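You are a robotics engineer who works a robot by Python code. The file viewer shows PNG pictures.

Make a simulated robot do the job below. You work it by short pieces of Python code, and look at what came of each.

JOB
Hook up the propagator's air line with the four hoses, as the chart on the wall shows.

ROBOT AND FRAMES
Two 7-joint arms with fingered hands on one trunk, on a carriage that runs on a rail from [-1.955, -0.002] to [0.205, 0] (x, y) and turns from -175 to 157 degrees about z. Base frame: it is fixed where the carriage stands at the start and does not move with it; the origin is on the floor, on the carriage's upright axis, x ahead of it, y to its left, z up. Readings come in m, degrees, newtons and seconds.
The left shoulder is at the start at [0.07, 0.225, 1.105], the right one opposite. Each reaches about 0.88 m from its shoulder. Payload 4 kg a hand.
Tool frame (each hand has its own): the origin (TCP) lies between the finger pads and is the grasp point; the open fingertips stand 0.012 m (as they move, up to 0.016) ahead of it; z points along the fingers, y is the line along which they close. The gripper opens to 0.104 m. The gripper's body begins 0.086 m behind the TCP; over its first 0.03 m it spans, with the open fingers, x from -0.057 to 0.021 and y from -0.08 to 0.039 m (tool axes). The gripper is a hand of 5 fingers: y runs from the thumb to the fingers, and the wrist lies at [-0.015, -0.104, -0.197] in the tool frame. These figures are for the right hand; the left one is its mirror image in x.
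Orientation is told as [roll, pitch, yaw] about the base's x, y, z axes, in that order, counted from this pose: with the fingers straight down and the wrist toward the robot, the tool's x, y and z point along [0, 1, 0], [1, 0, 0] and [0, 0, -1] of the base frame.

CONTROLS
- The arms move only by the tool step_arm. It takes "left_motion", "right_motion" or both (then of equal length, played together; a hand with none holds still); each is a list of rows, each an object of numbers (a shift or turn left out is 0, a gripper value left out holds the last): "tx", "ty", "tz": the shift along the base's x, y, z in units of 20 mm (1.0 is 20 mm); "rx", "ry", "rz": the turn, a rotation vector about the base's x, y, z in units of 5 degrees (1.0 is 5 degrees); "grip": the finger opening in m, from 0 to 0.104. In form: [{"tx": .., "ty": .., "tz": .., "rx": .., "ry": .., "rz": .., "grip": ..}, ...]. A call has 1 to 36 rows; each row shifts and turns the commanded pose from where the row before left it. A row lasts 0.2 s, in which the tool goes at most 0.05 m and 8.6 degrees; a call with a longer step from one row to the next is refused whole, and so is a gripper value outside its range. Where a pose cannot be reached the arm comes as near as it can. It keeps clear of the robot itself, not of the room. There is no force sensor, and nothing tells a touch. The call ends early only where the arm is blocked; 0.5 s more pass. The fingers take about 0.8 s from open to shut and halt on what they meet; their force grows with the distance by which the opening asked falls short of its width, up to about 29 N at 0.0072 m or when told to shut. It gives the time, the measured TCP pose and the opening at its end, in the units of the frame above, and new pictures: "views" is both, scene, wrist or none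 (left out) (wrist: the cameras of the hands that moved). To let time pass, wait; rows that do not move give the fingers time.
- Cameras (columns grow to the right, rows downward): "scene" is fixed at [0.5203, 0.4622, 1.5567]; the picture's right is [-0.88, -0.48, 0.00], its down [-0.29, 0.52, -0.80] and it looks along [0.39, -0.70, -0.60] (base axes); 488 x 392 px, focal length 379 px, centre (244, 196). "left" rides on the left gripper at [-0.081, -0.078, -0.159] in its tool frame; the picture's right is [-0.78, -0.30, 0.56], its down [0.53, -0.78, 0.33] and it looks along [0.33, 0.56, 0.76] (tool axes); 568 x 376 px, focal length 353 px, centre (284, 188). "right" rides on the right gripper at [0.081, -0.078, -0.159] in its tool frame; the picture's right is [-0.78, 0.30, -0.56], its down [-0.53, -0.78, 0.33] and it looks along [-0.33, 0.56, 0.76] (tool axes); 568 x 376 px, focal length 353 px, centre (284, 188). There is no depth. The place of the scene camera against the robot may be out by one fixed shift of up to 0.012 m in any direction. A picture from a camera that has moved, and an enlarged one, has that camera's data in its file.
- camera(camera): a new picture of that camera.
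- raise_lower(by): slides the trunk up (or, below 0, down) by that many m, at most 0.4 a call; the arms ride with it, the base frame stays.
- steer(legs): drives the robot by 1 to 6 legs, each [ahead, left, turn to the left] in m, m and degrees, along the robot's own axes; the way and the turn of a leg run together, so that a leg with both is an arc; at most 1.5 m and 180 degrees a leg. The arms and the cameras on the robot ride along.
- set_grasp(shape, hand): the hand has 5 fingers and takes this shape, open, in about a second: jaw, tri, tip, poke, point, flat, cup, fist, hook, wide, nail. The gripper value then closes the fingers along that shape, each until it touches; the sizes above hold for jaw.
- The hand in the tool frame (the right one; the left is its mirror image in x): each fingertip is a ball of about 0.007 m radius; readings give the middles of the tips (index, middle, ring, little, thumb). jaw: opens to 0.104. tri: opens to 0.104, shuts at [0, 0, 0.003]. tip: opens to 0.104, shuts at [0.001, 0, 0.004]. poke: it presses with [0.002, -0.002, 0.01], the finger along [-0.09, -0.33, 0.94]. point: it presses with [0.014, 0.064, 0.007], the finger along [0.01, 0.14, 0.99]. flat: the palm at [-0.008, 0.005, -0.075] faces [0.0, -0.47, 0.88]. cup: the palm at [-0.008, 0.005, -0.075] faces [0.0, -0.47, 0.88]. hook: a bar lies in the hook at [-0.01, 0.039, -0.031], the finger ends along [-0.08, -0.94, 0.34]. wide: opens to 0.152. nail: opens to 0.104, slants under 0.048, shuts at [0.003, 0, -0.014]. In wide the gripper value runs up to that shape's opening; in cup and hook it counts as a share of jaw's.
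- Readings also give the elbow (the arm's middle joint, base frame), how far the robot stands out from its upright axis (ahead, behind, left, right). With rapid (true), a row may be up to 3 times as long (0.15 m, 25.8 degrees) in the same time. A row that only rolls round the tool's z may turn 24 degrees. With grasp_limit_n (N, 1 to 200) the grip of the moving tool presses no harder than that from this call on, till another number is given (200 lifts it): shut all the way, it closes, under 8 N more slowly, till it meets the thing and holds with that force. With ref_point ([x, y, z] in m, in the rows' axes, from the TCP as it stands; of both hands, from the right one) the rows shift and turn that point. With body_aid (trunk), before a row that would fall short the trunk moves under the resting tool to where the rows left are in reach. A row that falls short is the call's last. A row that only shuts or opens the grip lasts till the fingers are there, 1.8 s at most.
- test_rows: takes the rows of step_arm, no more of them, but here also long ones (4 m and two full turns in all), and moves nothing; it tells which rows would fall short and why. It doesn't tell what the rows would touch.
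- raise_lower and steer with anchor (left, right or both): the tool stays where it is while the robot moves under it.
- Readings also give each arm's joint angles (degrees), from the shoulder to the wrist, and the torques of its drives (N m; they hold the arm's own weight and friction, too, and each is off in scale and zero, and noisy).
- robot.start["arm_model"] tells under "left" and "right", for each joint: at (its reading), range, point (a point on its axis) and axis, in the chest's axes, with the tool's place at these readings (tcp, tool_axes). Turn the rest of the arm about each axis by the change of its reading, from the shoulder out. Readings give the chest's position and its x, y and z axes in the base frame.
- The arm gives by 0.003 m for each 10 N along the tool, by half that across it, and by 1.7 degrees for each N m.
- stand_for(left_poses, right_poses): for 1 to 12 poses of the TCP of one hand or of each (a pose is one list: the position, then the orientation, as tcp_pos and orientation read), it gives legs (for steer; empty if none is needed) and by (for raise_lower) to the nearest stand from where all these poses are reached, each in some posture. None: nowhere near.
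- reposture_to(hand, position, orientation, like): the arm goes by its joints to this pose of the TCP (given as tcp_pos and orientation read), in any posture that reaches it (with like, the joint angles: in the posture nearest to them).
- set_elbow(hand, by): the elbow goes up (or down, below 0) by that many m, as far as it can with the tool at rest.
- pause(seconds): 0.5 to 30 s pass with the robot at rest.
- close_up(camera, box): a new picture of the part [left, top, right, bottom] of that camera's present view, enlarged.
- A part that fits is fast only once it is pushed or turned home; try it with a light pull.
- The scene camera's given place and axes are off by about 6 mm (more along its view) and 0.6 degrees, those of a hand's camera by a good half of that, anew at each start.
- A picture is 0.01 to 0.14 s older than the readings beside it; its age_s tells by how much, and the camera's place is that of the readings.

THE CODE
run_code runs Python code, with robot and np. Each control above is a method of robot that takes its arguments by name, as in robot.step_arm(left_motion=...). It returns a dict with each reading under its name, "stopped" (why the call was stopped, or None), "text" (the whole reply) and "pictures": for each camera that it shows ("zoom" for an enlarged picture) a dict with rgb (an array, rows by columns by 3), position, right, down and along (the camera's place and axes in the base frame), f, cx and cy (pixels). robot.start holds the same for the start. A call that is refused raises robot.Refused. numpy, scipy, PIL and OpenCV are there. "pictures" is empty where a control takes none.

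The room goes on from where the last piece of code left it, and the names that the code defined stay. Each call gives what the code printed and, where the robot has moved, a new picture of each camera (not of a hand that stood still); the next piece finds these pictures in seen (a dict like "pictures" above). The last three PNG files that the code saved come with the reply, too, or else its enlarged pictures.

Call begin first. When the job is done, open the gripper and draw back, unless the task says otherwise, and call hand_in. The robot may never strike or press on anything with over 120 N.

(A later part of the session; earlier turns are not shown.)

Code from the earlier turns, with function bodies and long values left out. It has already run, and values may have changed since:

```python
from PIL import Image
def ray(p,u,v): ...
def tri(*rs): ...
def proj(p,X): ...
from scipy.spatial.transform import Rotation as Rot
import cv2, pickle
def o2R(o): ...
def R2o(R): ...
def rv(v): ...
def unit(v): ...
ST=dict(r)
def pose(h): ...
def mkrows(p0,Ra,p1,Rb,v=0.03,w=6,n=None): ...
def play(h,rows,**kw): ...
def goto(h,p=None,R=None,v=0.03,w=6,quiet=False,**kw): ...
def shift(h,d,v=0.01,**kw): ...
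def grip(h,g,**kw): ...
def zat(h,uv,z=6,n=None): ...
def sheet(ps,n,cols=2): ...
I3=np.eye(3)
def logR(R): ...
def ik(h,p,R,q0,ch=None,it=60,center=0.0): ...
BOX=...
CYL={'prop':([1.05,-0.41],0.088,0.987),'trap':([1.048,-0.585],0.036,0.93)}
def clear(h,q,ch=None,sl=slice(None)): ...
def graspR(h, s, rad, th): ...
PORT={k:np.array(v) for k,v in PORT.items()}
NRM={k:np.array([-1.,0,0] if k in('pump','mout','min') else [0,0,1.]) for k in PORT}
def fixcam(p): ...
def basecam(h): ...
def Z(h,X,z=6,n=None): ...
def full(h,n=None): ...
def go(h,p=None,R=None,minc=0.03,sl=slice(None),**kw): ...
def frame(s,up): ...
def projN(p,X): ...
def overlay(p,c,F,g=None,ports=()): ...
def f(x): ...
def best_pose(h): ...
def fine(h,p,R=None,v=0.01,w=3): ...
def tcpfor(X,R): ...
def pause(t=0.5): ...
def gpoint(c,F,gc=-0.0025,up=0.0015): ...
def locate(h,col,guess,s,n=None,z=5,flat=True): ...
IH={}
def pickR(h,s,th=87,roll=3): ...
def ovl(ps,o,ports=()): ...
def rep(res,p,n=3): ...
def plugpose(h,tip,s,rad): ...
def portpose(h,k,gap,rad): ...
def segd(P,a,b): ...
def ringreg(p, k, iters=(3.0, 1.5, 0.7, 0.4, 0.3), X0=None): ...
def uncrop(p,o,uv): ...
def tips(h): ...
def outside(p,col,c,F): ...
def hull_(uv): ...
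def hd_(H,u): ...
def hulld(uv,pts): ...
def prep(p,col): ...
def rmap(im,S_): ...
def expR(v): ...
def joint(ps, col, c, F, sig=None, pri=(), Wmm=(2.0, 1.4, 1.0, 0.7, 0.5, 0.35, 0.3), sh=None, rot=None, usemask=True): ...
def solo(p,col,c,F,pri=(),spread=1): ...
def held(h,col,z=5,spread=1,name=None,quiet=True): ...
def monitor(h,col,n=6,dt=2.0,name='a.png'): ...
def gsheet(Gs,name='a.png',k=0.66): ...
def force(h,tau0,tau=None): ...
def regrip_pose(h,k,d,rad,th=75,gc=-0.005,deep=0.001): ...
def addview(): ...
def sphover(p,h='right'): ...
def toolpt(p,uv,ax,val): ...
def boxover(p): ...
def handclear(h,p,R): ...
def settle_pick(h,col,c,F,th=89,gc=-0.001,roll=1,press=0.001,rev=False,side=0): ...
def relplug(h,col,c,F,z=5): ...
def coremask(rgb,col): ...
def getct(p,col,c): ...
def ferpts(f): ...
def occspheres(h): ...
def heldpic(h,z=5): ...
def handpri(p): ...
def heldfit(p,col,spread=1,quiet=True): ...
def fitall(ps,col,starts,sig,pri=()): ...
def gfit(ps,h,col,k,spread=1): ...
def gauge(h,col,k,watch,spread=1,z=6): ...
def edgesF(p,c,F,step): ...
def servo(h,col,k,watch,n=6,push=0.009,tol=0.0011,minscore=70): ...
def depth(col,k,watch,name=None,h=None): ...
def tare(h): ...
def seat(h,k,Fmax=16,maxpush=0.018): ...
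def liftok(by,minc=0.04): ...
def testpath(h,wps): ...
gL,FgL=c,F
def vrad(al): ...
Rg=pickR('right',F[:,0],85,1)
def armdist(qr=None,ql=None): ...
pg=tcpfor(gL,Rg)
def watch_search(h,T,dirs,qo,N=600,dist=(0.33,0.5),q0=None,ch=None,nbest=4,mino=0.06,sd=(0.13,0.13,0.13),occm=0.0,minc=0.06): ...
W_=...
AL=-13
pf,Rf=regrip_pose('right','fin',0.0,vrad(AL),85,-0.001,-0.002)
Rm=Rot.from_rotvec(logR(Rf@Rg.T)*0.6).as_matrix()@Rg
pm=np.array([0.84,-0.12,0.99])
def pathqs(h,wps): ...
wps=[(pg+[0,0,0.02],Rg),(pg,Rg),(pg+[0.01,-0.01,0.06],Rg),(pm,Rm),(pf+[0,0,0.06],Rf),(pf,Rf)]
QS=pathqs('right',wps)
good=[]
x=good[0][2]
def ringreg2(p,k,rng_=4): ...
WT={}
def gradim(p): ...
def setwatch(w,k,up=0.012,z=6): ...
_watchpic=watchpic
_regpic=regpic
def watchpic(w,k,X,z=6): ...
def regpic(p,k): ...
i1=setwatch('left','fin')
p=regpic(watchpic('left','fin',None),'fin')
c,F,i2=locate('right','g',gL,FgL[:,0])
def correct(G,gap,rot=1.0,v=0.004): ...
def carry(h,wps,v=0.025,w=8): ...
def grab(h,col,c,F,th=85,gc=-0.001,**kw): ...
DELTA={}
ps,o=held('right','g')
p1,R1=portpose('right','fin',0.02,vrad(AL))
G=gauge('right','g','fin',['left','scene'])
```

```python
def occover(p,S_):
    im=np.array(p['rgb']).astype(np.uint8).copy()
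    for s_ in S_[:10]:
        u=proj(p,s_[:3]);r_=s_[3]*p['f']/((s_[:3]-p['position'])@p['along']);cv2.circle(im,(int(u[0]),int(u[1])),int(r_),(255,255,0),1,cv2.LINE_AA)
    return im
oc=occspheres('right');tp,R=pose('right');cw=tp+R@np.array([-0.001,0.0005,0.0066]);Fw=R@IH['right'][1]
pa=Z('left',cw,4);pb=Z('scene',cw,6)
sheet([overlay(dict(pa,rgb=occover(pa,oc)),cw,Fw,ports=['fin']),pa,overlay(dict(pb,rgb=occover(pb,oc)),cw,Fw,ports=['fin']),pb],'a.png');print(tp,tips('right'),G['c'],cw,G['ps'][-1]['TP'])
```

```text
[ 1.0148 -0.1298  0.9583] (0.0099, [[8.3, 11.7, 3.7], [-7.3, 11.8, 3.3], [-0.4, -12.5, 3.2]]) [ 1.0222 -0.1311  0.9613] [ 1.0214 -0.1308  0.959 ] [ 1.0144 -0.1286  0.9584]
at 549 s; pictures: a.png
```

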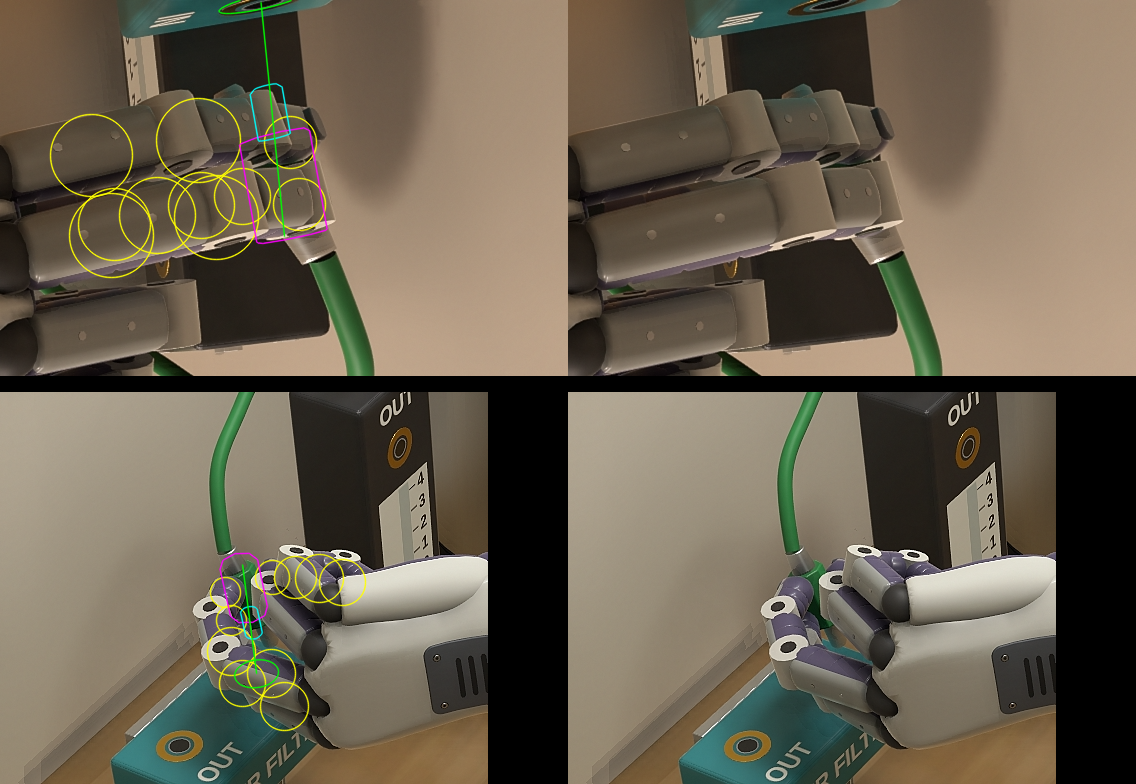

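```python
IH['right']=(IH['right'][0],rv([0,15,0])@IH['right'][1]);ps,o=held('right','g',quiet=False);print(tips('right'),ST['clock'])
pa=Z('left',o[0],4);sheet(ovl(ps,o)+[overlay(pa,o[0],o[1],ports=['fin'])],'a.png')
```

```text
c [1.3 0.5 6.9] s [ 0.954 -0.052 -0.296] tip [26.1 -0.9 -0.8] [-0.  0.] [112.0]
  c [1.3 0.5 6.9] s [ 0.954 -0.052 -0.296] tip [26.1 -0.8 -0.8] [-0.  0.] [111.7]
  c [1.3 0.5 6.9] s [ 0.954 -0.052 -0.296] tip [26.1 -0.8 -0.8] [-0.  0.] [111.1]
(0.0099, [[8.3, 11.7, 3.7], [-7.3, 11.8, 3.3], [-0.4, -12.5, 3.2]]) 543.9
at 549 s; pictures: a.png
```

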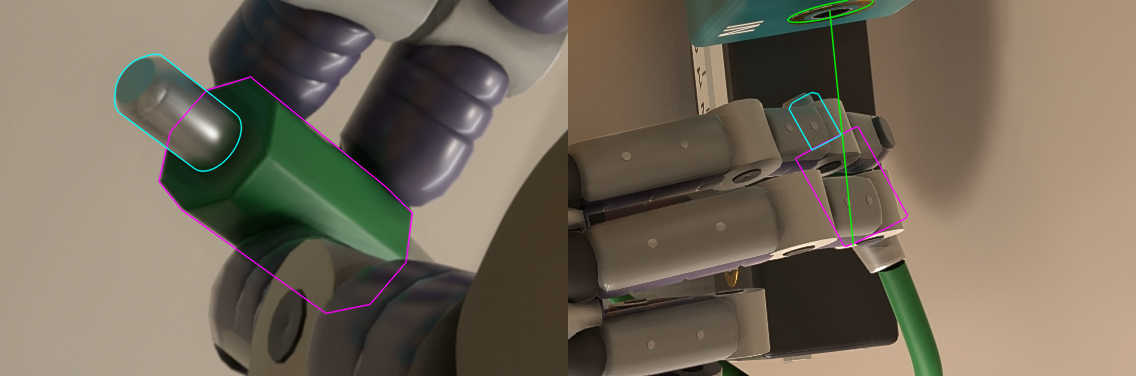

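```python
a1=Z('scene',np.array([0.97,-0.26,0.97]),2.4);a2=Z('left',np.array([1.0,-0.25,1.0]),1.7);sheet([a1,a2],'a.png')
```

```text
at 549 s; pictures: a.png
```

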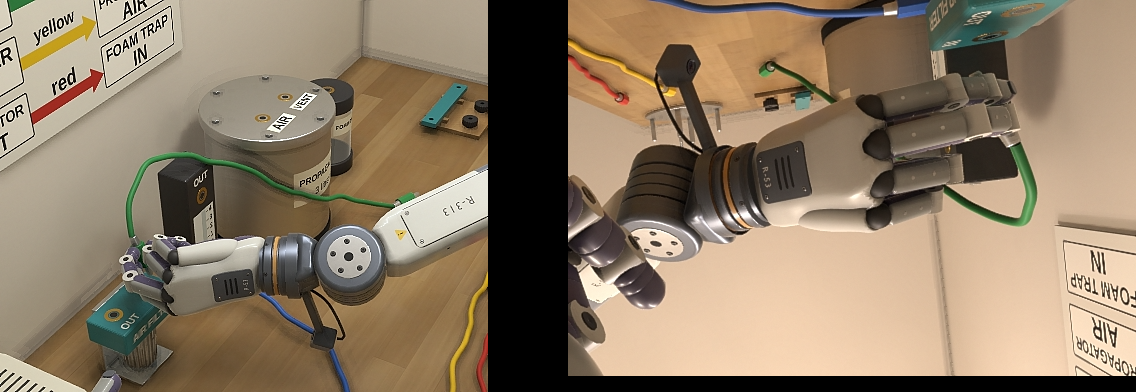

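```python
import inspect, types
for c in ['scene','left','right']:
    p=robot.camera(camera=c)['pictures'][c]
    from PIL import Image
    Image.fromarray(p['rgb']).resize((p['rgb'].shape[1]*2,p['rgb'].shape[0]*2),Image.LANCZOS).save(c+'.png')
print(ST['text'][:1500])
print(IH, DELTA)
```

```text
clock: 543.9
left_tcp_pos: [0.8521, 0.0923, 1.0332]
left_orientation: [132.9, 51.5, -123.3]
left_opening: 0.0349
left_shape: tip
left_fingertips: [[-0.0002, 0.024, 0.004], [0.008, -0.0041, -0.0467], [0.0249, -0.0078, -0.0558], [0.0362, -0.008, -0.0624], [0.0, -0.0239, 0.0026]]
left_joint angles: [54.7, 16.9, -41.2, 54.2, -57.3, 76.8, -55.8]
left_joint torques: [20.28, 0.53, 5.36, 4.21, 1.0, -0.21, -0.05]
left_elbow: [0.494, 0.3604, 1.0259]
right_tcp_pos: [1.0148, -0.1298, 0.9583]
right_orientation: [-87.2, 2.6, 76.8]
right_opening: 0.0099
right_shape: tri
right_fingertips: [[0.0083, 0.0117, 0.0037], [-0.0073, 0.0118, 0.0033], [-0.0253, -0.0035, -0.066], [-0.037, -0.0063, -0.0711], [-0.0004, -0.0125, 0.0032]]
right_joint angles: [65.8, 42.4, -89.3, 77.0, -47.0, -26.3, 36.6]
right_joint torques: [16.87, 2.41, 6.87, 1.9, -0.47, -0.84, -0.17]
right_elbow: [0.5761, -0.385, 1.0966]
right joints allow a turn about the tool's z of: [150.0, -210.0]
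trunk travel left (down, up): [-0.701, 0.239]
robot x, y, heading: [0.1974, -0.0015, 8.8]
stands out: [0.802, 2.366, 0.489, 0.507]
chest position: [0.2002, -0.0008, 1.2053]
chest axes: [[0.9881, 0.1539, -0.0002], [-0.1539, 0.9881, 0.0], [0.0002, 0.0, 1.0]]
{'right': (array([0.0013, 0.0005, 0.0069]), array([[ 0.9538, -0.0985, -0.2837],
       [-0.0518, -0.9845,  0.1677],
       [-0.2958, -0.1453, -0.9441]]))} {'right': array([ 0.0001, -0.0009,  0.001 ])}
at 549 s; pictures: scene.png, left.png, right.png
```

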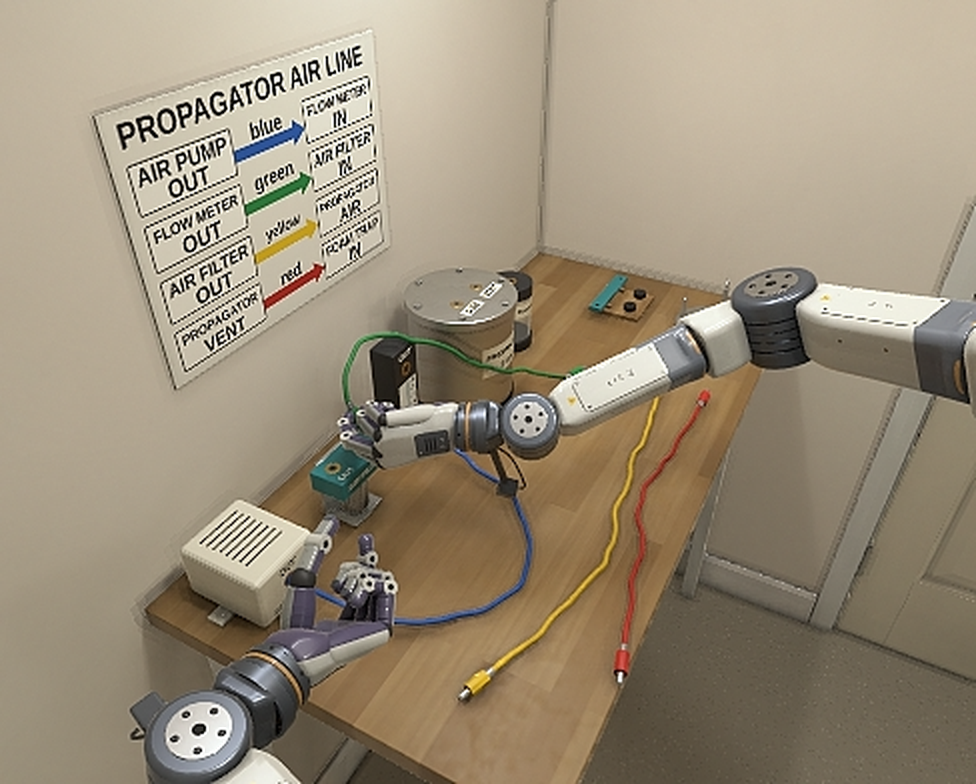

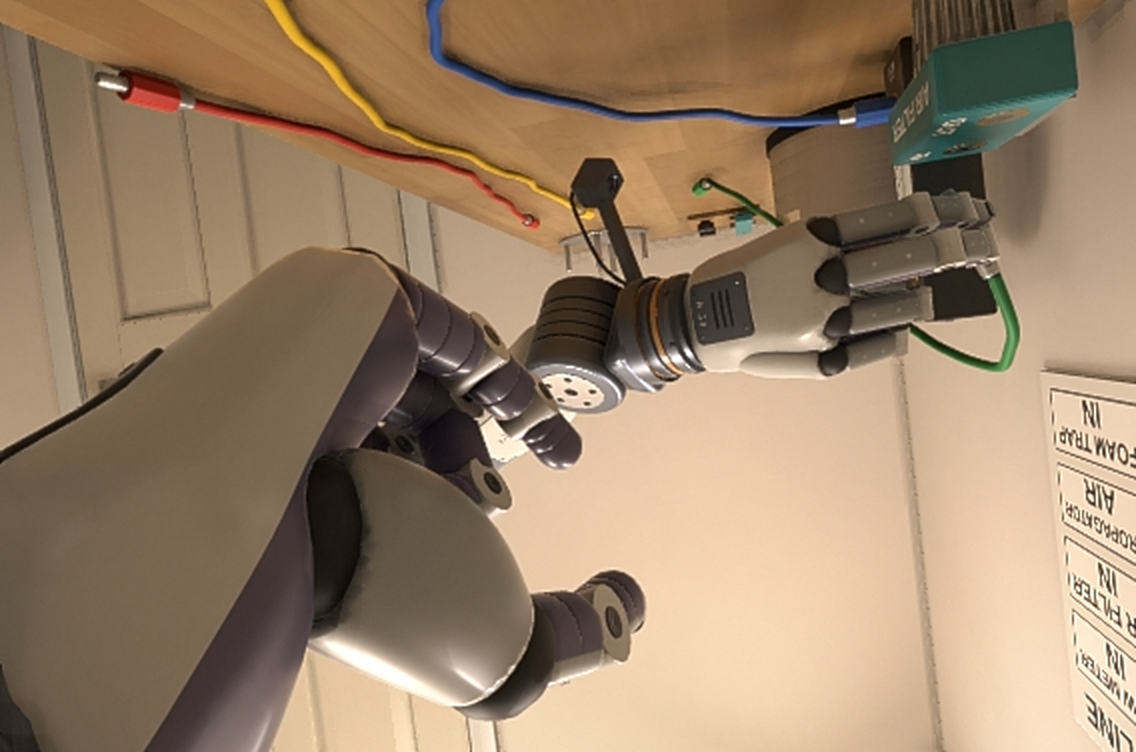

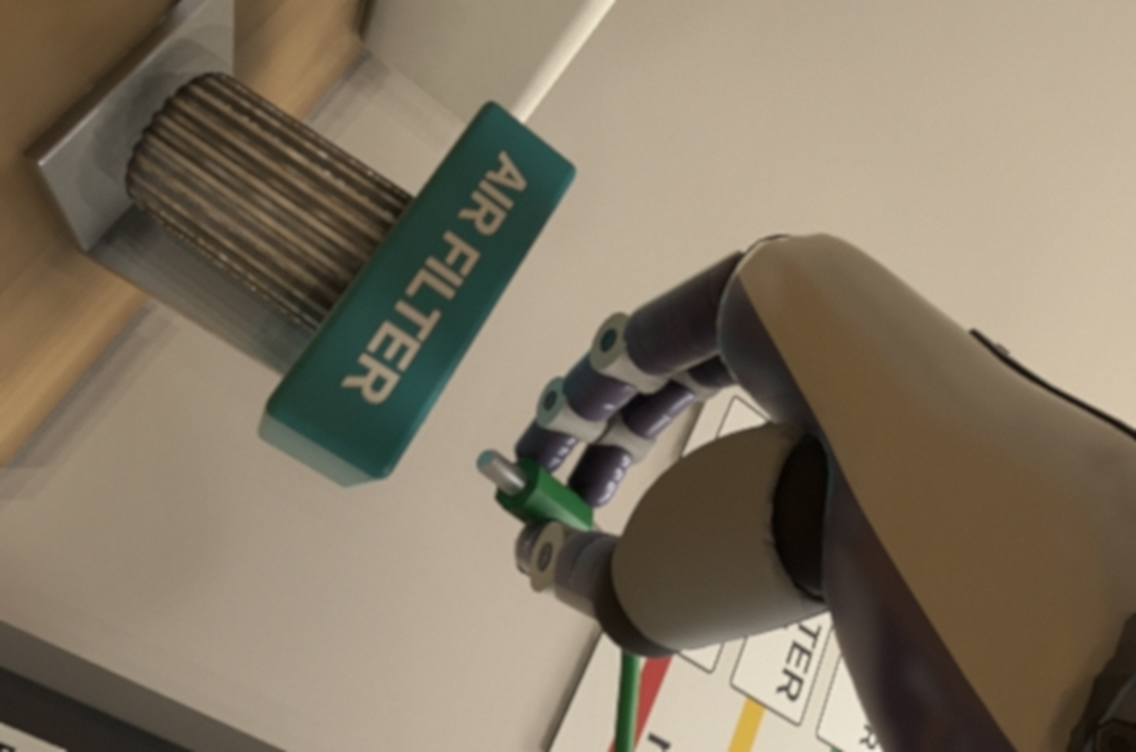

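```python
import dis
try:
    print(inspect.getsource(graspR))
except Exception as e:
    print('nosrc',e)
print(vrad(-13), vrad(-45))
print(graspR('right',np.array([0,0,-1.]),vrad(-13),90).round(3))
print(pose('right')); print(best_pose('right'))
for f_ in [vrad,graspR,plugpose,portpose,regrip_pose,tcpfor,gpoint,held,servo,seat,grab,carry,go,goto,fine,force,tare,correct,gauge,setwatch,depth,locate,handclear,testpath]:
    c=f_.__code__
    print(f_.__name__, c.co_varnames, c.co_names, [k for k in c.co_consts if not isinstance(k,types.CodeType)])
```

```text
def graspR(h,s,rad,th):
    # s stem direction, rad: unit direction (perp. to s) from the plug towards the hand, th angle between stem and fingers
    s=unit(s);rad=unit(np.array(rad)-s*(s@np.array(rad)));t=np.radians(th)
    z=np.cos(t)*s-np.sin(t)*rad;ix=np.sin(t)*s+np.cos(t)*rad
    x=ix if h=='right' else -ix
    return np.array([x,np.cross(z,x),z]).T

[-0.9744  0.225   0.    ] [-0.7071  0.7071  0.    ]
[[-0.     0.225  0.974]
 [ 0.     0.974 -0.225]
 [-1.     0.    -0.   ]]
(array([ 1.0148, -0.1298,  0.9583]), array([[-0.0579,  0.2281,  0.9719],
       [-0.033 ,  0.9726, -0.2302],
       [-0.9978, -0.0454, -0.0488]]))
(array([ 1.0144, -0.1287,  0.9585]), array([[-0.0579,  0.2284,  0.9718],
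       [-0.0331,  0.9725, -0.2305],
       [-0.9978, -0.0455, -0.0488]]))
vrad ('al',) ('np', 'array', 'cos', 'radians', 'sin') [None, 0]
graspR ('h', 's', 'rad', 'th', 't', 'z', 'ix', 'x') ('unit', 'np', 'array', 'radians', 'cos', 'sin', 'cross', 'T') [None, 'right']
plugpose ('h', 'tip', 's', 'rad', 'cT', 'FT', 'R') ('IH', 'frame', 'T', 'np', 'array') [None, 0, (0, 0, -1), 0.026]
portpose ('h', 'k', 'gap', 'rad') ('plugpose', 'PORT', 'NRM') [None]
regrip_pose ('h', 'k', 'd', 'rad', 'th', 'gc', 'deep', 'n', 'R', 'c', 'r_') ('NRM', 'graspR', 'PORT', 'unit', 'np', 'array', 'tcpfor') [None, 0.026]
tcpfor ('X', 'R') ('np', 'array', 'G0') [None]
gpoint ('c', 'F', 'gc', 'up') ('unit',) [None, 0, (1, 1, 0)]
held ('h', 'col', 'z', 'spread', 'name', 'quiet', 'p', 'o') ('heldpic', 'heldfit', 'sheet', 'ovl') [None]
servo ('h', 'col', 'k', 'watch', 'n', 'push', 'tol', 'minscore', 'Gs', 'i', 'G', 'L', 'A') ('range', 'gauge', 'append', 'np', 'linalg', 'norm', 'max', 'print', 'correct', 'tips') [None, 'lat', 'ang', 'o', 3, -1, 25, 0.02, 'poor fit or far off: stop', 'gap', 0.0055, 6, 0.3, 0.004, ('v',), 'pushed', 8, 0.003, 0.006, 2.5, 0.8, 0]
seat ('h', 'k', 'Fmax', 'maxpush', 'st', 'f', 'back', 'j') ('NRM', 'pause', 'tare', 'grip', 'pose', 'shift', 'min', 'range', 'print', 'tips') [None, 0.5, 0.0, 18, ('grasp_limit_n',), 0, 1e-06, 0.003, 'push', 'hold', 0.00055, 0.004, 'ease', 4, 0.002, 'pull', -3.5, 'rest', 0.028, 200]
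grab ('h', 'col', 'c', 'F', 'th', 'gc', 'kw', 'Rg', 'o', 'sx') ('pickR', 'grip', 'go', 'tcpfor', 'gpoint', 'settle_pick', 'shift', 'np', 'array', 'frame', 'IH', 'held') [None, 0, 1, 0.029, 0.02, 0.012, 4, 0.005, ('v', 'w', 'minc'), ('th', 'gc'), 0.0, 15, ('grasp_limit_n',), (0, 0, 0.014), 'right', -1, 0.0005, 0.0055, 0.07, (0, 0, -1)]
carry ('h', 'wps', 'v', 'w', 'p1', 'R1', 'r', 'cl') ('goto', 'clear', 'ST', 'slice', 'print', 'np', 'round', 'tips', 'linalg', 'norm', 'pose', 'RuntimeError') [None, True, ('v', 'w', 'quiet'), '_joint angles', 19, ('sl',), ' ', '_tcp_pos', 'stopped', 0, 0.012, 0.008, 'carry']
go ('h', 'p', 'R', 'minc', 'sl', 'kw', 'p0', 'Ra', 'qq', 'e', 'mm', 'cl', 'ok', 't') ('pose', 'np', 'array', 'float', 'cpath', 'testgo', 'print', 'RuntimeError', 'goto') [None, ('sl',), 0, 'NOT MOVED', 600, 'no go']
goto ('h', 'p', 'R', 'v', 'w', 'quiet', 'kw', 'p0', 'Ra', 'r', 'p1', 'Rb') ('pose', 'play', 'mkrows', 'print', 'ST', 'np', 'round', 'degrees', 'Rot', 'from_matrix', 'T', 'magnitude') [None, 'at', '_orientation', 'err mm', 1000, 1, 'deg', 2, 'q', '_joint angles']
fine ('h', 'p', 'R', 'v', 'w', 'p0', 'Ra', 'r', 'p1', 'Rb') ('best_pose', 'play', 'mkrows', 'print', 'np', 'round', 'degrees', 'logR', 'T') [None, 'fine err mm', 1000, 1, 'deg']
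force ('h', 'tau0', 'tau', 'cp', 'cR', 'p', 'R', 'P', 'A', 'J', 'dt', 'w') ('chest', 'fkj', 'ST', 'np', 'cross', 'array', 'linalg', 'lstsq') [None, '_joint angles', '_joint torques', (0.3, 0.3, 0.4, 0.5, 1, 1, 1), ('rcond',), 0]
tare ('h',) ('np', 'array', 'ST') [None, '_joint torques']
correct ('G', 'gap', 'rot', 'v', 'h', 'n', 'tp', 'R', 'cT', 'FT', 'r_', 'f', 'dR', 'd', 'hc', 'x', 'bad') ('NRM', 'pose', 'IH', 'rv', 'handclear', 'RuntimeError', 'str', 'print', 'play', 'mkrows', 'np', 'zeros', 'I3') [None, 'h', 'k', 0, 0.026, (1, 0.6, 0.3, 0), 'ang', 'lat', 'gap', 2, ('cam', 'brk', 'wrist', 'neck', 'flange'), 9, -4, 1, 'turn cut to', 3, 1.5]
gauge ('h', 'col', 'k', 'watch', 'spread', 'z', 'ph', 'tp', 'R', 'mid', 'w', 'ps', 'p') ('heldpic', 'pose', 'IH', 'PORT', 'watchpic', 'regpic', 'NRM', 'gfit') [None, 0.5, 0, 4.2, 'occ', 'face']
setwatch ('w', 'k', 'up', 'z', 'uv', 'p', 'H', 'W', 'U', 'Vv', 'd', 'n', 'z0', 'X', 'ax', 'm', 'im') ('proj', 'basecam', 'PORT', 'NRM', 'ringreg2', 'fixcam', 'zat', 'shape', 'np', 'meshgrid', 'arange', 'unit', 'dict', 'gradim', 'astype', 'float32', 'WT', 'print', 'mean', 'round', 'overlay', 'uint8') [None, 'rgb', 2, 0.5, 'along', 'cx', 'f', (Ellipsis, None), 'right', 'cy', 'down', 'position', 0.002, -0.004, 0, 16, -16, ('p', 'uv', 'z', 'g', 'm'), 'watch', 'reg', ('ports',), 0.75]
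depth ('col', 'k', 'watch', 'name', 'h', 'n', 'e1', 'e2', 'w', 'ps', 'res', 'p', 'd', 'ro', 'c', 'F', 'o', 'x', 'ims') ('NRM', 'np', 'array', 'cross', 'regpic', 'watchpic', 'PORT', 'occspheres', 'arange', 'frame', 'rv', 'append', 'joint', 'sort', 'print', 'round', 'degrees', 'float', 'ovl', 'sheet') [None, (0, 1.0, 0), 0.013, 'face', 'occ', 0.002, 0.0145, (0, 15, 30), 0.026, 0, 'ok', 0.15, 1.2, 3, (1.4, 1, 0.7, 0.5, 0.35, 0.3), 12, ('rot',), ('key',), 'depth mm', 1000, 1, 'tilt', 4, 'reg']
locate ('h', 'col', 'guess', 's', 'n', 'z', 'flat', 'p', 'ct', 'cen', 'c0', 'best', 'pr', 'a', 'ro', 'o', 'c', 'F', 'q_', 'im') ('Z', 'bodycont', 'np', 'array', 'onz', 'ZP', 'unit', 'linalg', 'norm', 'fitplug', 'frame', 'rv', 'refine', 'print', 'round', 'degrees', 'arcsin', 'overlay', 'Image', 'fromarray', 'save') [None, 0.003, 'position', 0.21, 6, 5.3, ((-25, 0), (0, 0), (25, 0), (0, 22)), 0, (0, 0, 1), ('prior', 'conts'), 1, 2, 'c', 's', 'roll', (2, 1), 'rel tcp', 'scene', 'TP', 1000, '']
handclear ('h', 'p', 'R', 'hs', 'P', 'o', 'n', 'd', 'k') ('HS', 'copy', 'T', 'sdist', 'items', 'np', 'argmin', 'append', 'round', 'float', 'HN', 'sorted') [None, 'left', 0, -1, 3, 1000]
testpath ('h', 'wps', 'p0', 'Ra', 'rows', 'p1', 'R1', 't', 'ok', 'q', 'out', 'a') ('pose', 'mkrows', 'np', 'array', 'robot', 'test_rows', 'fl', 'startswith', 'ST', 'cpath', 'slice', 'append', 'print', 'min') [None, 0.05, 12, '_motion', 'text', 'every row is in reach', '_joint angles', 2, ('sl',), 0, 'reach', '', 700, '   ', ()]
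at 549 s; pictures: none, as the robot has not moved
```

```python
CORN=np.array([1.0168,-0.220,0.978]);rad=vrad(-45);Rc=graspR('right',[0,0,-1],rad,90)
pc=CORN+rad*0.035
p0,R0=pose('right')
wps=[(p0+[-0.02,0,0.02],R0),(pc,Rc)]
testpath('right',wps);print(handclear('right',CORN+rad*0.009,Rc))
qs=pathqs('right',wps);print([armdist(qr=q) for q in qs[::3]],np.round(qs[-1]))
```

```text
reach True 
    [  58.    -1.4 -111.5    4.  -126.1  -64.4  153.9] 0.3281 2 (-0.046, 'table', 'cam')
    [ 69.7 -19.5 -63.2   4.  -80.5 -52.2  63.4] 0.3419 2 (-0.051, 'table', 'cam')
[(18, 'meter', 'idip'), (45, 'filter', 'iprox'), (51, 'table', 'cam')]
[0.242, 0.198, 0.164, 0.17, 0.179, 0.158] [ 59.  38. -78.  81. -29. -61.  13.]
at 549 s; pictures: scene
```

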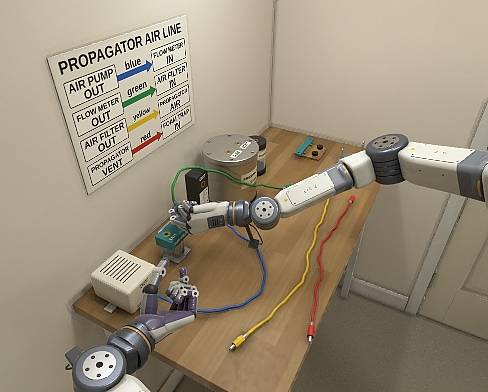

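```python
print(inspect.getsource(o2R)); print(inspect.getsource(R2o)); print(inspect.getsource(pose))
# globals used by helpers
used=set()
def walk(c):
    import dis
    for ins in dis.get_instructions(c):
        if ins.opname=='LOAD_GLOBAL':used.add(ins.argval)
    for k in c.co_consts:
        if isinstance(k,types.CodeType):walk(k)
for n_,v_ in list(globals().items()):
    if isinstance(v_,types.FunctionType) and v_.__globals__ is globals():walk(v_.__code__)
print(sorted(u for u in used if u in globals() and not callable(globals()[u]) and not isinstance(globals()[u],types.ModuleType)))
```

```text
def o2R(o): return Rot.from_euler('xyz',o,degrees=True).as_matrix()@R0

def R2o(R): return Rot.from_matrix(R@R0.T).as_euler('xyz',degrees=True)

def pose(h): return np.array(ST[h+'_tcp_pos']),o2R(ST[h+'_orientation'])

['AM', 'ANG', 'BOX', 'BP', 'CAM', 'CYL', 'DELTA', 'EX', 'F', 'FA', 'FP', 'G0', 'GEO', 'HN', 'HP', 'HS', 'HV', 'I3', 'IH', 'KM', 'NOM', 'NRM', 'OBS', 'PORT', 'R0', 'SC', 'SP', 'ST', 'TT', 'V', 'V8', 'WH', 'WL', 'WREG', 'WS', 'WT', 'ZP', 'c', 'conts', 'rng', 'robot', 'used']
at 549 s; pictures: none, as the robot has not moved
```

```python
_R0=np.array([[0,1,0],[1,0,0],[0,0,-1.]]).T;R0=_R0.copy()
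def o2R(o): return Rot.from_euler('xyz',o,degrees=True).as_matrix()@_R0
def R2o(R): return Rot.from_matrix(R@_R0.T).as_euler('xyz',degrees=True)
print(pose('right'))
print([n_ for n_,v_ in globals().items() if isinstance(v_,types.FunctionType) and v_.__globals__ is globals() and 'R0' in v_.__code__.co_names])
radC=vrad(-45);RC=graspR('right',[0,0,-1],radC,90)
pa,Ra=pose('right')
wps=[(pa+[-0.02,0,0.02],Ra),(CORN+radC*0.035,RC)]
testpath('right',wps);print(BOX,CYL)
```

```text
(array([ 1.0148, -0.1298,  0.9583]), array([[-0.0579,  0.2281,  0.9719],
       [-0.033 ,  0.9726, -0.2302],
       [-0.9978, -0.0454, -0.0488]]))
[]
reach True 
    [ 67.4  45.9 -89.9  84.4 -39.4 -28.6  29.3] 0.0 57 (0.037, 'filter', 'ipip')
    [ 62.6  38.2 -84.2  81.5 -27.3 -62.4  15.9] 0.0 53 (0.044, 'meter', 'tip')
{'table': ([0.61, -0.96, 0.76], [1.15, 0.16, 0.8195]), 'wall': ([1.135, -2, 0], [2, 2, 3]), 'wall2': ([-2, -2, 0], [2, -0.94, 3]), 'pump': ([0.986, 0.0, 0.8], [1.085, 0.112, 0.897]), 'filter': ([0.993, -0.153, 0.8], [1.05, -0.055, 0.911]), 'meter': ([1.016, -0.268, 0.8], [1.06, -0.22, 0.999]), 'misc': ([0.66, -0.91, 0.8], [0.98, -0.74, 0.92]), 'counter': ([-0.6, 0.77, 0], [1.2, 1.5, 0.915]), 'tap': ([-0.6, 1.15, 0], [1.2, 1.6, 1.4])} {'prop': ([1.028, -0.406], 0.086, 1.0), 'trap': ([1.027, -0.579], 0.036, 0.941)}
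at 549 s; pictures: scene
```

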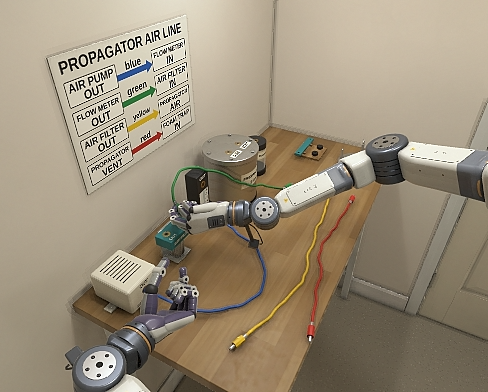

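```python
carry('right',wps,v=0.015,w=4)
ps,o=held('right','g')
def edgeov(im,p_):
    im=im.copy()
    for a_,b_ in [((1.0168,-0.220,0.90),(1.0168,-0.220,0.999)),((1.0168,-0.220,0.999),(1.0168,-0.268,0.999)),((1.0168,-0.220,0.999),(1.06,-0.220,0.999))]:
        cv2.polylines(im,[np.round((projN(p_,np.array([a_,b_]))-.5)*16).astype(np.int32)],False,(255,255,0),1,cv2.LINE_AA,4)
    return im
p1_=Z('right',CORN+radC*0.015,3);p2_=Z('left',CORN+radC*0.015,4);p3_=Z('scene',CORN,5)
sheet([ovl(ps,o)[0],edgeov(np.array(p1_['rgb']).astype(np.uint8),p1_),edgeov(np.array(p2_['rgb']).astype(np.uint8),p2_),edgeov(np.array(p3_['rgb']).astype(np.uint8),p3_)],'a.png')
```

```text
[0.9928, -0.1313, 0.979] [ 68.  46. -91.  85. -40. -29.  31.] (0.065, 'table', 'cam') (0.0078, [[9.8, 12.2, 5.2], [-9.0, 10.7, 4.0], [0.2, -12.4, 3.4]])
  [0.9922, -0.1921, 0.9785] [ 67.  38. -91.  81. -25. -64.  20.] (0.05, 'table', 'cam') (0.0079, [[8.9, 11.9, 4.7], [-9.6, 9.8, 2.9], [0.2, -12.4, 3.4]])
  c [1.8 0.4 6.1] s [ 0.926  0.008 -0.378] tip [25.8  0.6 -3.8] [ 0. -0.] [92.5]
at 552 s; pictures: scene, right, a.png
```

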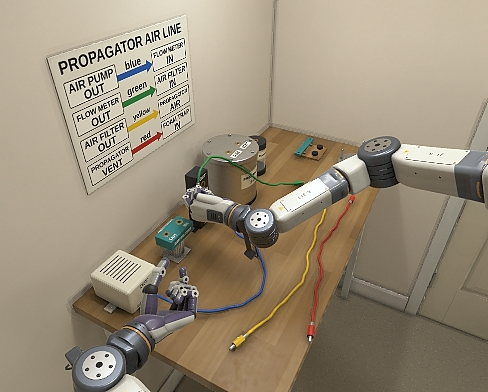

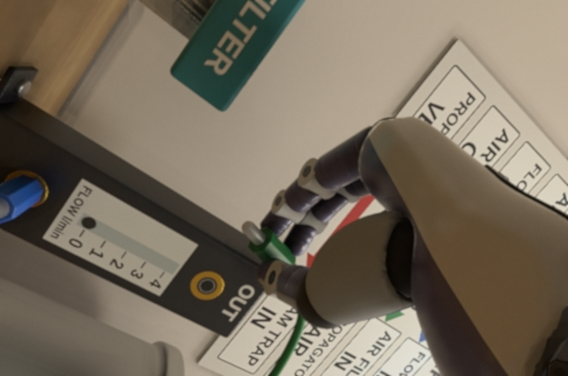

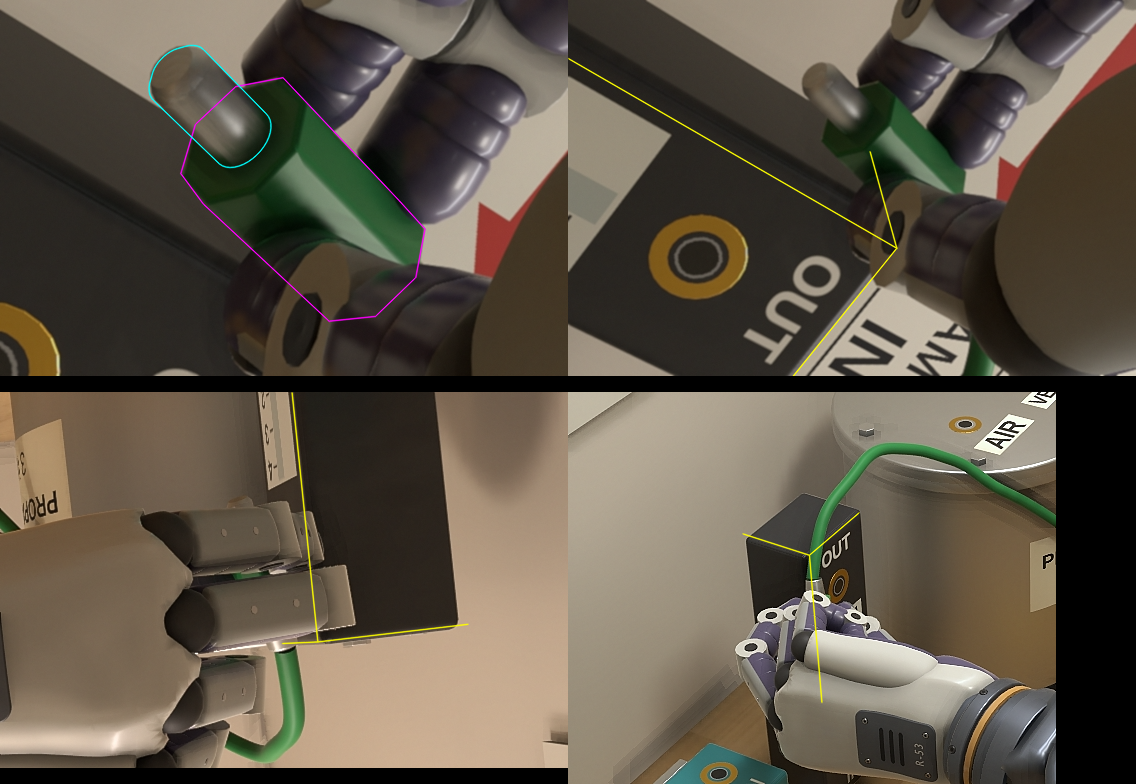

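```python
h='right'
fine(h,CORN+radC*0.021,RC,v=0.006);pause(0.5);tau0=tare(h)
shift(h,-radC*0.004,0.003);print('F',np.round(force(h,tau0),1),tips(h))
grip(h,0.0,grasp_limit_n=4);print('F',np.round(force(h,tau0),1))
for i in range(3):
    shift(h,-radC*0.003,0.002);Fo=force(h,tau0);print('t',round((pose(h)[0]-CORN)@radC*1000,1),'F',np.round(Fo,1),tips(h))
    if abs(Fo@radC)>10:break
p1_=Z('right',CORN+radC*0.008,5);p2_=Z('left',CORN+radC*0.008,5);p3_=Z('scene',CORN,6)
sheet([p1_,p2_,p3_],'a.png')
```

```text
right fine err mm [-0.5 -1.   0.7] deg [ 0.1 -0.3  0.1]
F [ 3.6 -1.1  0.6] (0.0095, [[8.3, 11.4, 3.6], [-9.0, 10.6, 3.4], [-1.1, -11.9, 2.7]])
opening 0.0096 [[0.0088, 0.0118, 0.0036], [-0.009, 0.0105, 0.0029], [-0.0253, -0.0035, -0.066], [-0.037, -0.0063, -0.0711], [0.0, -0.0124, 0.0036]]
F [ 4.7 -2.   0.6]
t 14.3 F [ 4.1 -1.1  0.1] (0.0107, [[9.8, 10.7, 4.2], [-9.6, 11.3, 3.8], [0.3, -15.5, 3.3]])
t 11.2 F [ 5.4 -0.7 -0. ] (0.0097, [[9.8, 10.3, 3.6], [-8.6, 11.7, 3.0], [0.1, -15.3, 4.1]])
t 8.4 F [ 8.  -1.1  0.3] (0.0093, [[9.1, 11.0, 4.1], [-8.6, 11.7, 3.0], [0.1, -15.3, 4.1]])
at 557 s; pictures: scene, right, a.png
```

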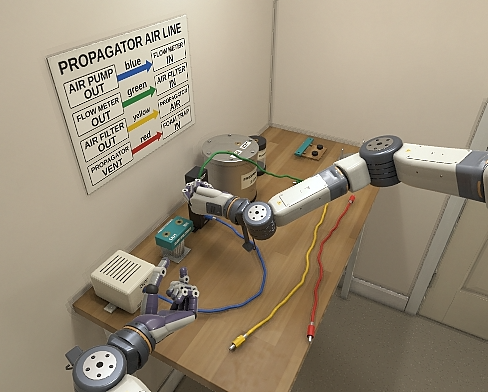

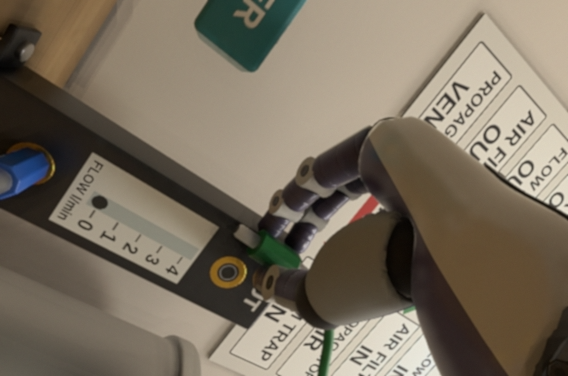

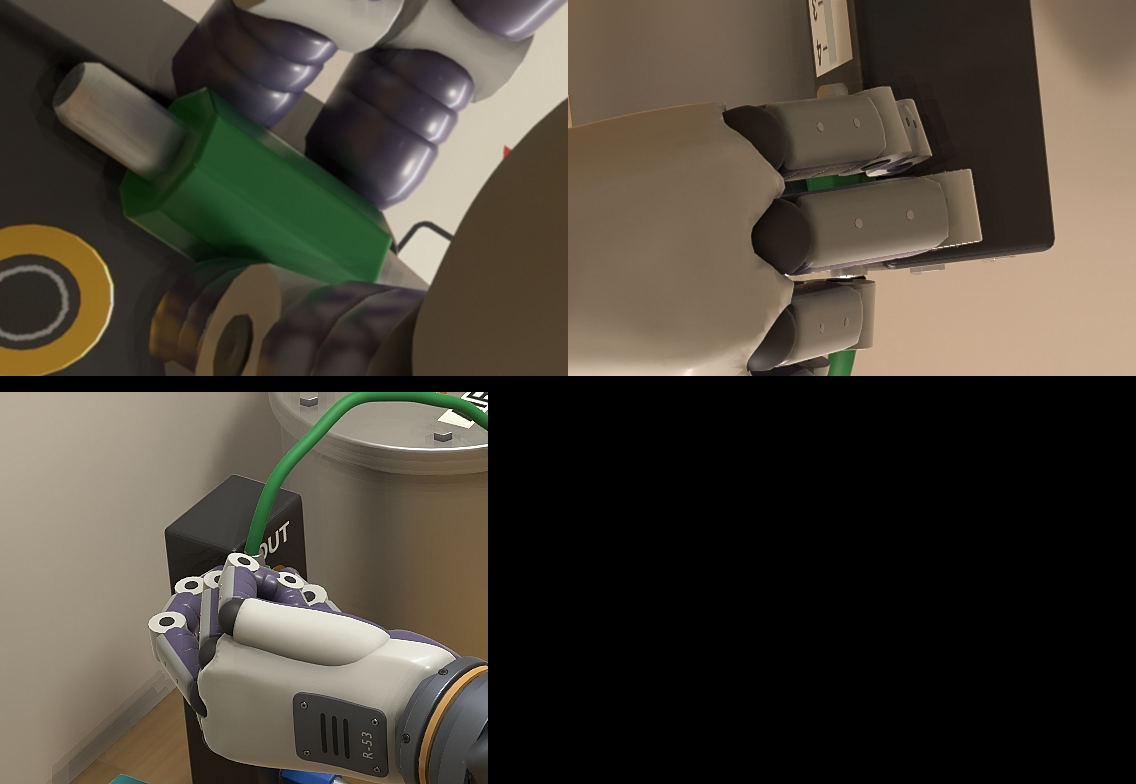

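```python
IH['right']=(np.array([0.0015,-0.001,0.003]),frame([1,0,0],[0,0,-1]))
ps1,o1=held('right','g',spread=1)
grip(h,0.0,grasp_limit_n=15)
shift(h,radC*0.02,0.004);print(tips(h))
ps2,o2=held('right','g')
sheet([ovl(ps1,o1)[0],ovl(ps2,o2)[0]],'a.png');print(IH['right'])
```

```text
c [ 1.4 -1.3  4.4] s [ 0.996  0.012 -0.087] tip [27.3 -0.9  2.1] [ 0. -0.] [132.3]
opening 0.0094 [[0.0092, 0.0097, 0.0036], [-0.0078, 0.0108, 0.0036], [-0.0256, -0.0051, -0.0641], [-0.0356, -0.0064, -0.0697], [-0.0005, -0.0144, 0.0023]]
(0.0087, [[8.4, 9.7, 4.1], [-8.9, 11.5, 2.4], [-1.4, -12.1, 3.4]])
  c [0.6 0.1 5.4] s [ 1.     0.016 -0.006] tip [26.6  0.5  5.2] [ 0. -0.] [134.8]
(array([0.0006, 0.0001, 0.0054]), array([[ 0.9998,  0.016 , -0.0069],
       [ 0.0162, -0.9995,  0.0271],
       [-0.0065, -0.0272, -0.9996]]))
at 559 s; pictures: scene, right, a.png
```

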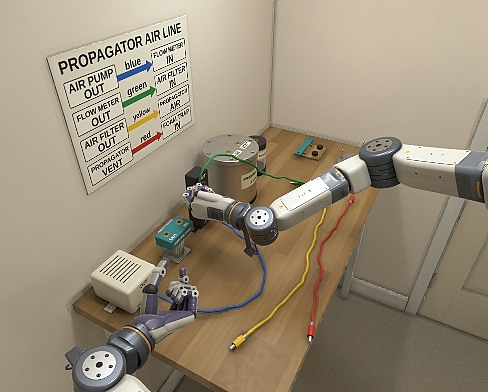

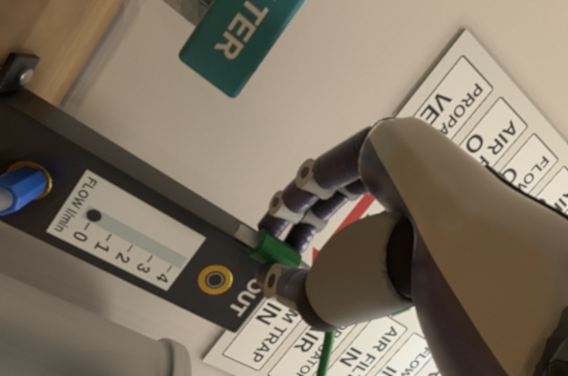

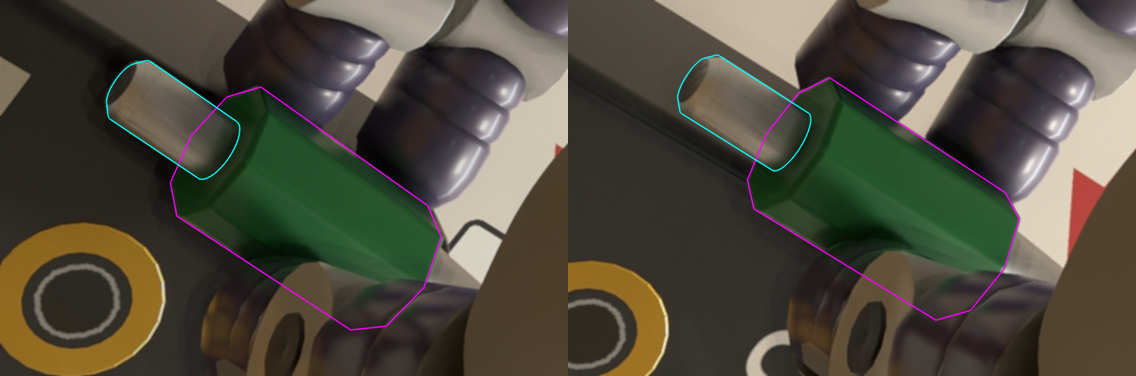

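```python
RC2=graspR('right',[0,0,-1],radC,85);yC=RC2[:,1]
fine(h,CORN+radC*0.016+yC*0.001,RC2,v=0.005,w=2);pause(0.5);tau0=tare(h)
shift(h,-radC*0.004,0.003);print('F',np.round(force(h,tau0),1),tips(h))
grip(h,0.0,grasp_limit_n=3)
for i in range(4):
    shift(h,-radC*0.002,0.002);Fo=force(h,tau0);print('t',round((pose(h)[0]-CORN)@radC*1000,1),'F',np.round(Fo,1),tips(h))
    if np.linalg.norm(Fo)>10:break
IH['right']=(np.array([0.001,-0.001,0.003]),frame([1,0,0.05],[0,0,-1]))
ps1,o1=held('right','g',spread=1)
sheet([ovl(ps1,o1)[0],Z('left',CORN+radC*0.008,5)],'a.png')
```

```text
right fine err mm [ 1.6 -0.1 -0.2] deg [ 0.1  0.  -0. ]
F [ 4.7 -0.7  0.2] (0.0093, [[7.7, 10.8, 3.1], [-9.4, 9.7, 2.8], [0.2, -14.0, 2.3]])
opening 0.0084 [[0.0086, 0.011, 0.0035], [-0.0088, 0.0112, 0.0032], [-0.0247, -0.0044, -0.0649], [-0.0373, -0.0057, -0.0702], [-0.0009, -0.0153, 0.0037]]
t 9.6 F [ 4.6 -0.7  0.3] (0.0106, [[8.6, 11.0, 3.5], [-8.2, 11.4, 2.8], [-0.8, -14.8, 2.6]])
t 9.2 F [6.9 0.  0.3] (0.0099, [[8.6, 11.0, 3.5], [-8.2, 11.4, 2.8], [-1.2, -16.1, 3.7]])
t 6.2 F [-1.3 -2.1  0.3] (0.0085, [[8.2, 9.6, 4.1], [-8.2, 11.4, 2.8], [-0.3, -8.0, 1.9]])
t 6.0 F [ 1.9 -3.6  0.1] (0.0079, [[8.2, 9.6, 4.1], [-9.1, 11.0, 3.1], [-0.3, -8.0, 1.9]])
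  c [-8.7  1.4  6.3] s [0.854 0.125 0.505] tip [13.5  4.6 19.4] [-0.  0.] [12.5]
at 566 s; pictures: scene, right, a.png
```

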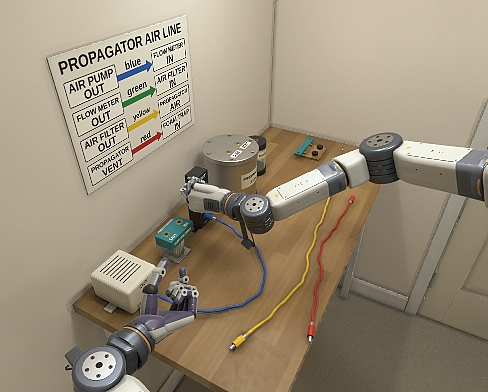

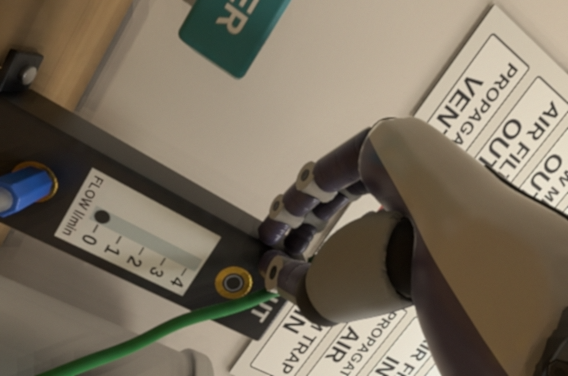

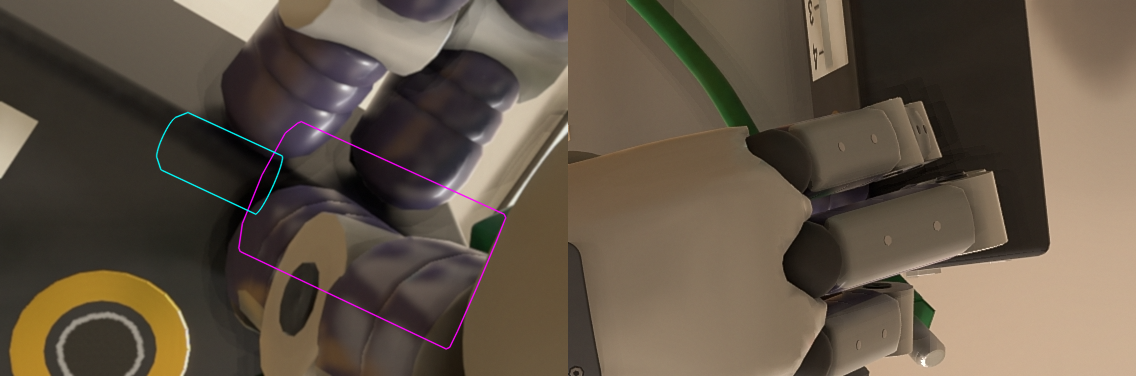

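```python
X_=np.array([1.012,-0.222,0.995])
sheet([Z('scene',X_,6),Z('left',X_,4),Z('right',X_,3),Z('scene',[0.95,-0.3,0.9],2.2)],'a.png');full('left','b.png');print(tips(h))
```

```text
(0.0079, [[8.2, 9.6, 4.1], [-9.1, 11.0, 3.1], [-0.3, -8.0, 1.9]])
at 566 s; pictures: a.png, b.png
```

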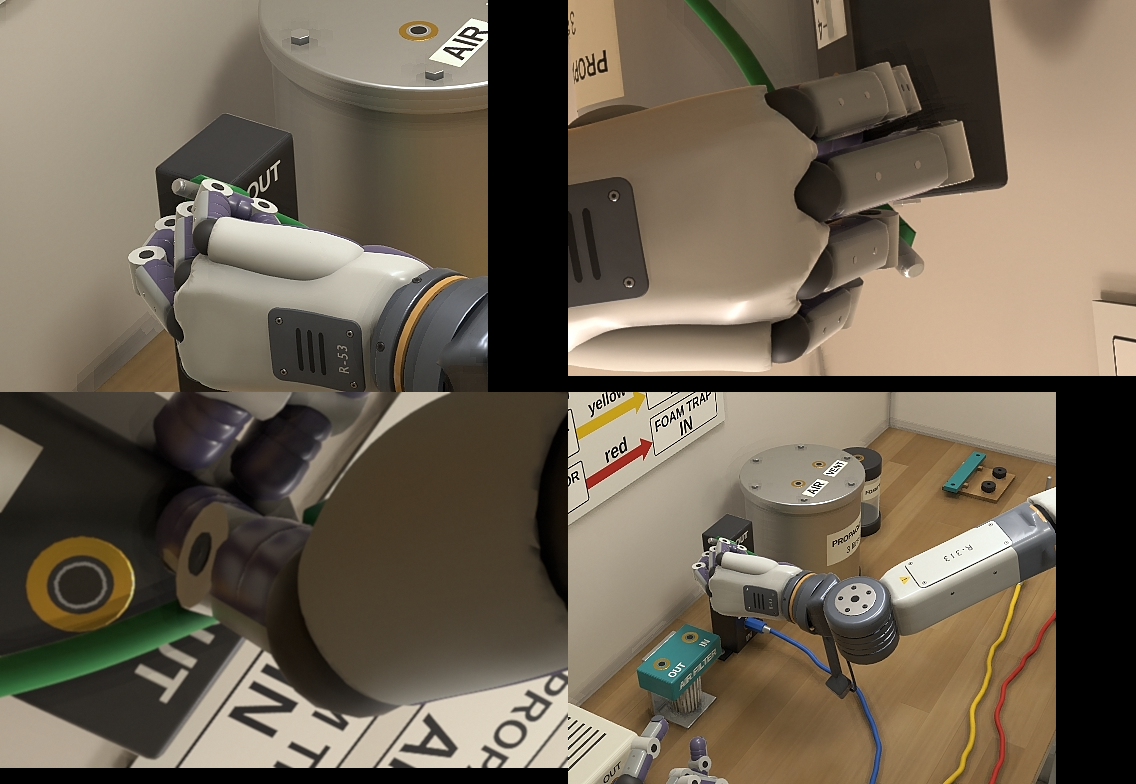

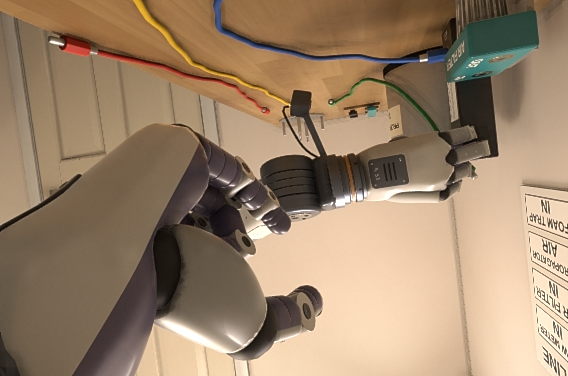

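```python
pS=Z('scene',X_,6);pL=Z('left',X_,4)
tipX=tri(ray(pS,178,187),ray(pL,345,270));print(tipX)
tipX=tipX[0] if isinstance(tipX,tuple) else tipX
tp,R_=pose('right');print('tool',R_.T@(np.array(tipX)[:3]-tp))
pS2=Z('scene',np.array(tipX)[:3]+[0,-0.015,-0.005],12);pL2=Z('left',np.array(tipX)[:3]+[0,-0.015,-0.005],10)
sheet([pS2,pL2],'a.png')
```

```text
(array([ 1.018 , -0.1836,  1.0202]), [0.0004, 0.0004])
tool [-0.042   0.0238 -0.0226]
at 566 s; pictures: a.png
```

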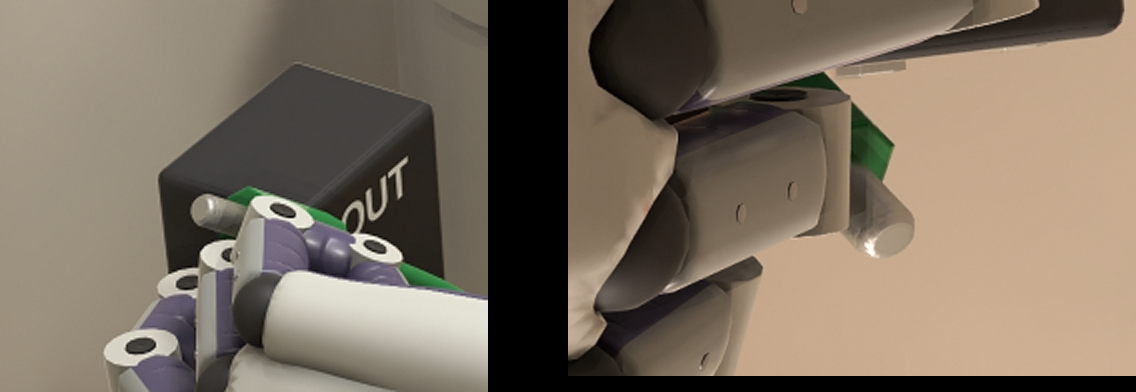

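```python
def look3(X,name='a.png'):
    sheet([Z('scene',X,4),Z('left',X,3),full('right'),full('left')],name)
shift(h,radC*0.02+[0,0,-0.006],0.002)
look3(pose('right')[0]+[0,0,0.02])
```

```text
at 571 s; pictures: scene, right, a.png
```

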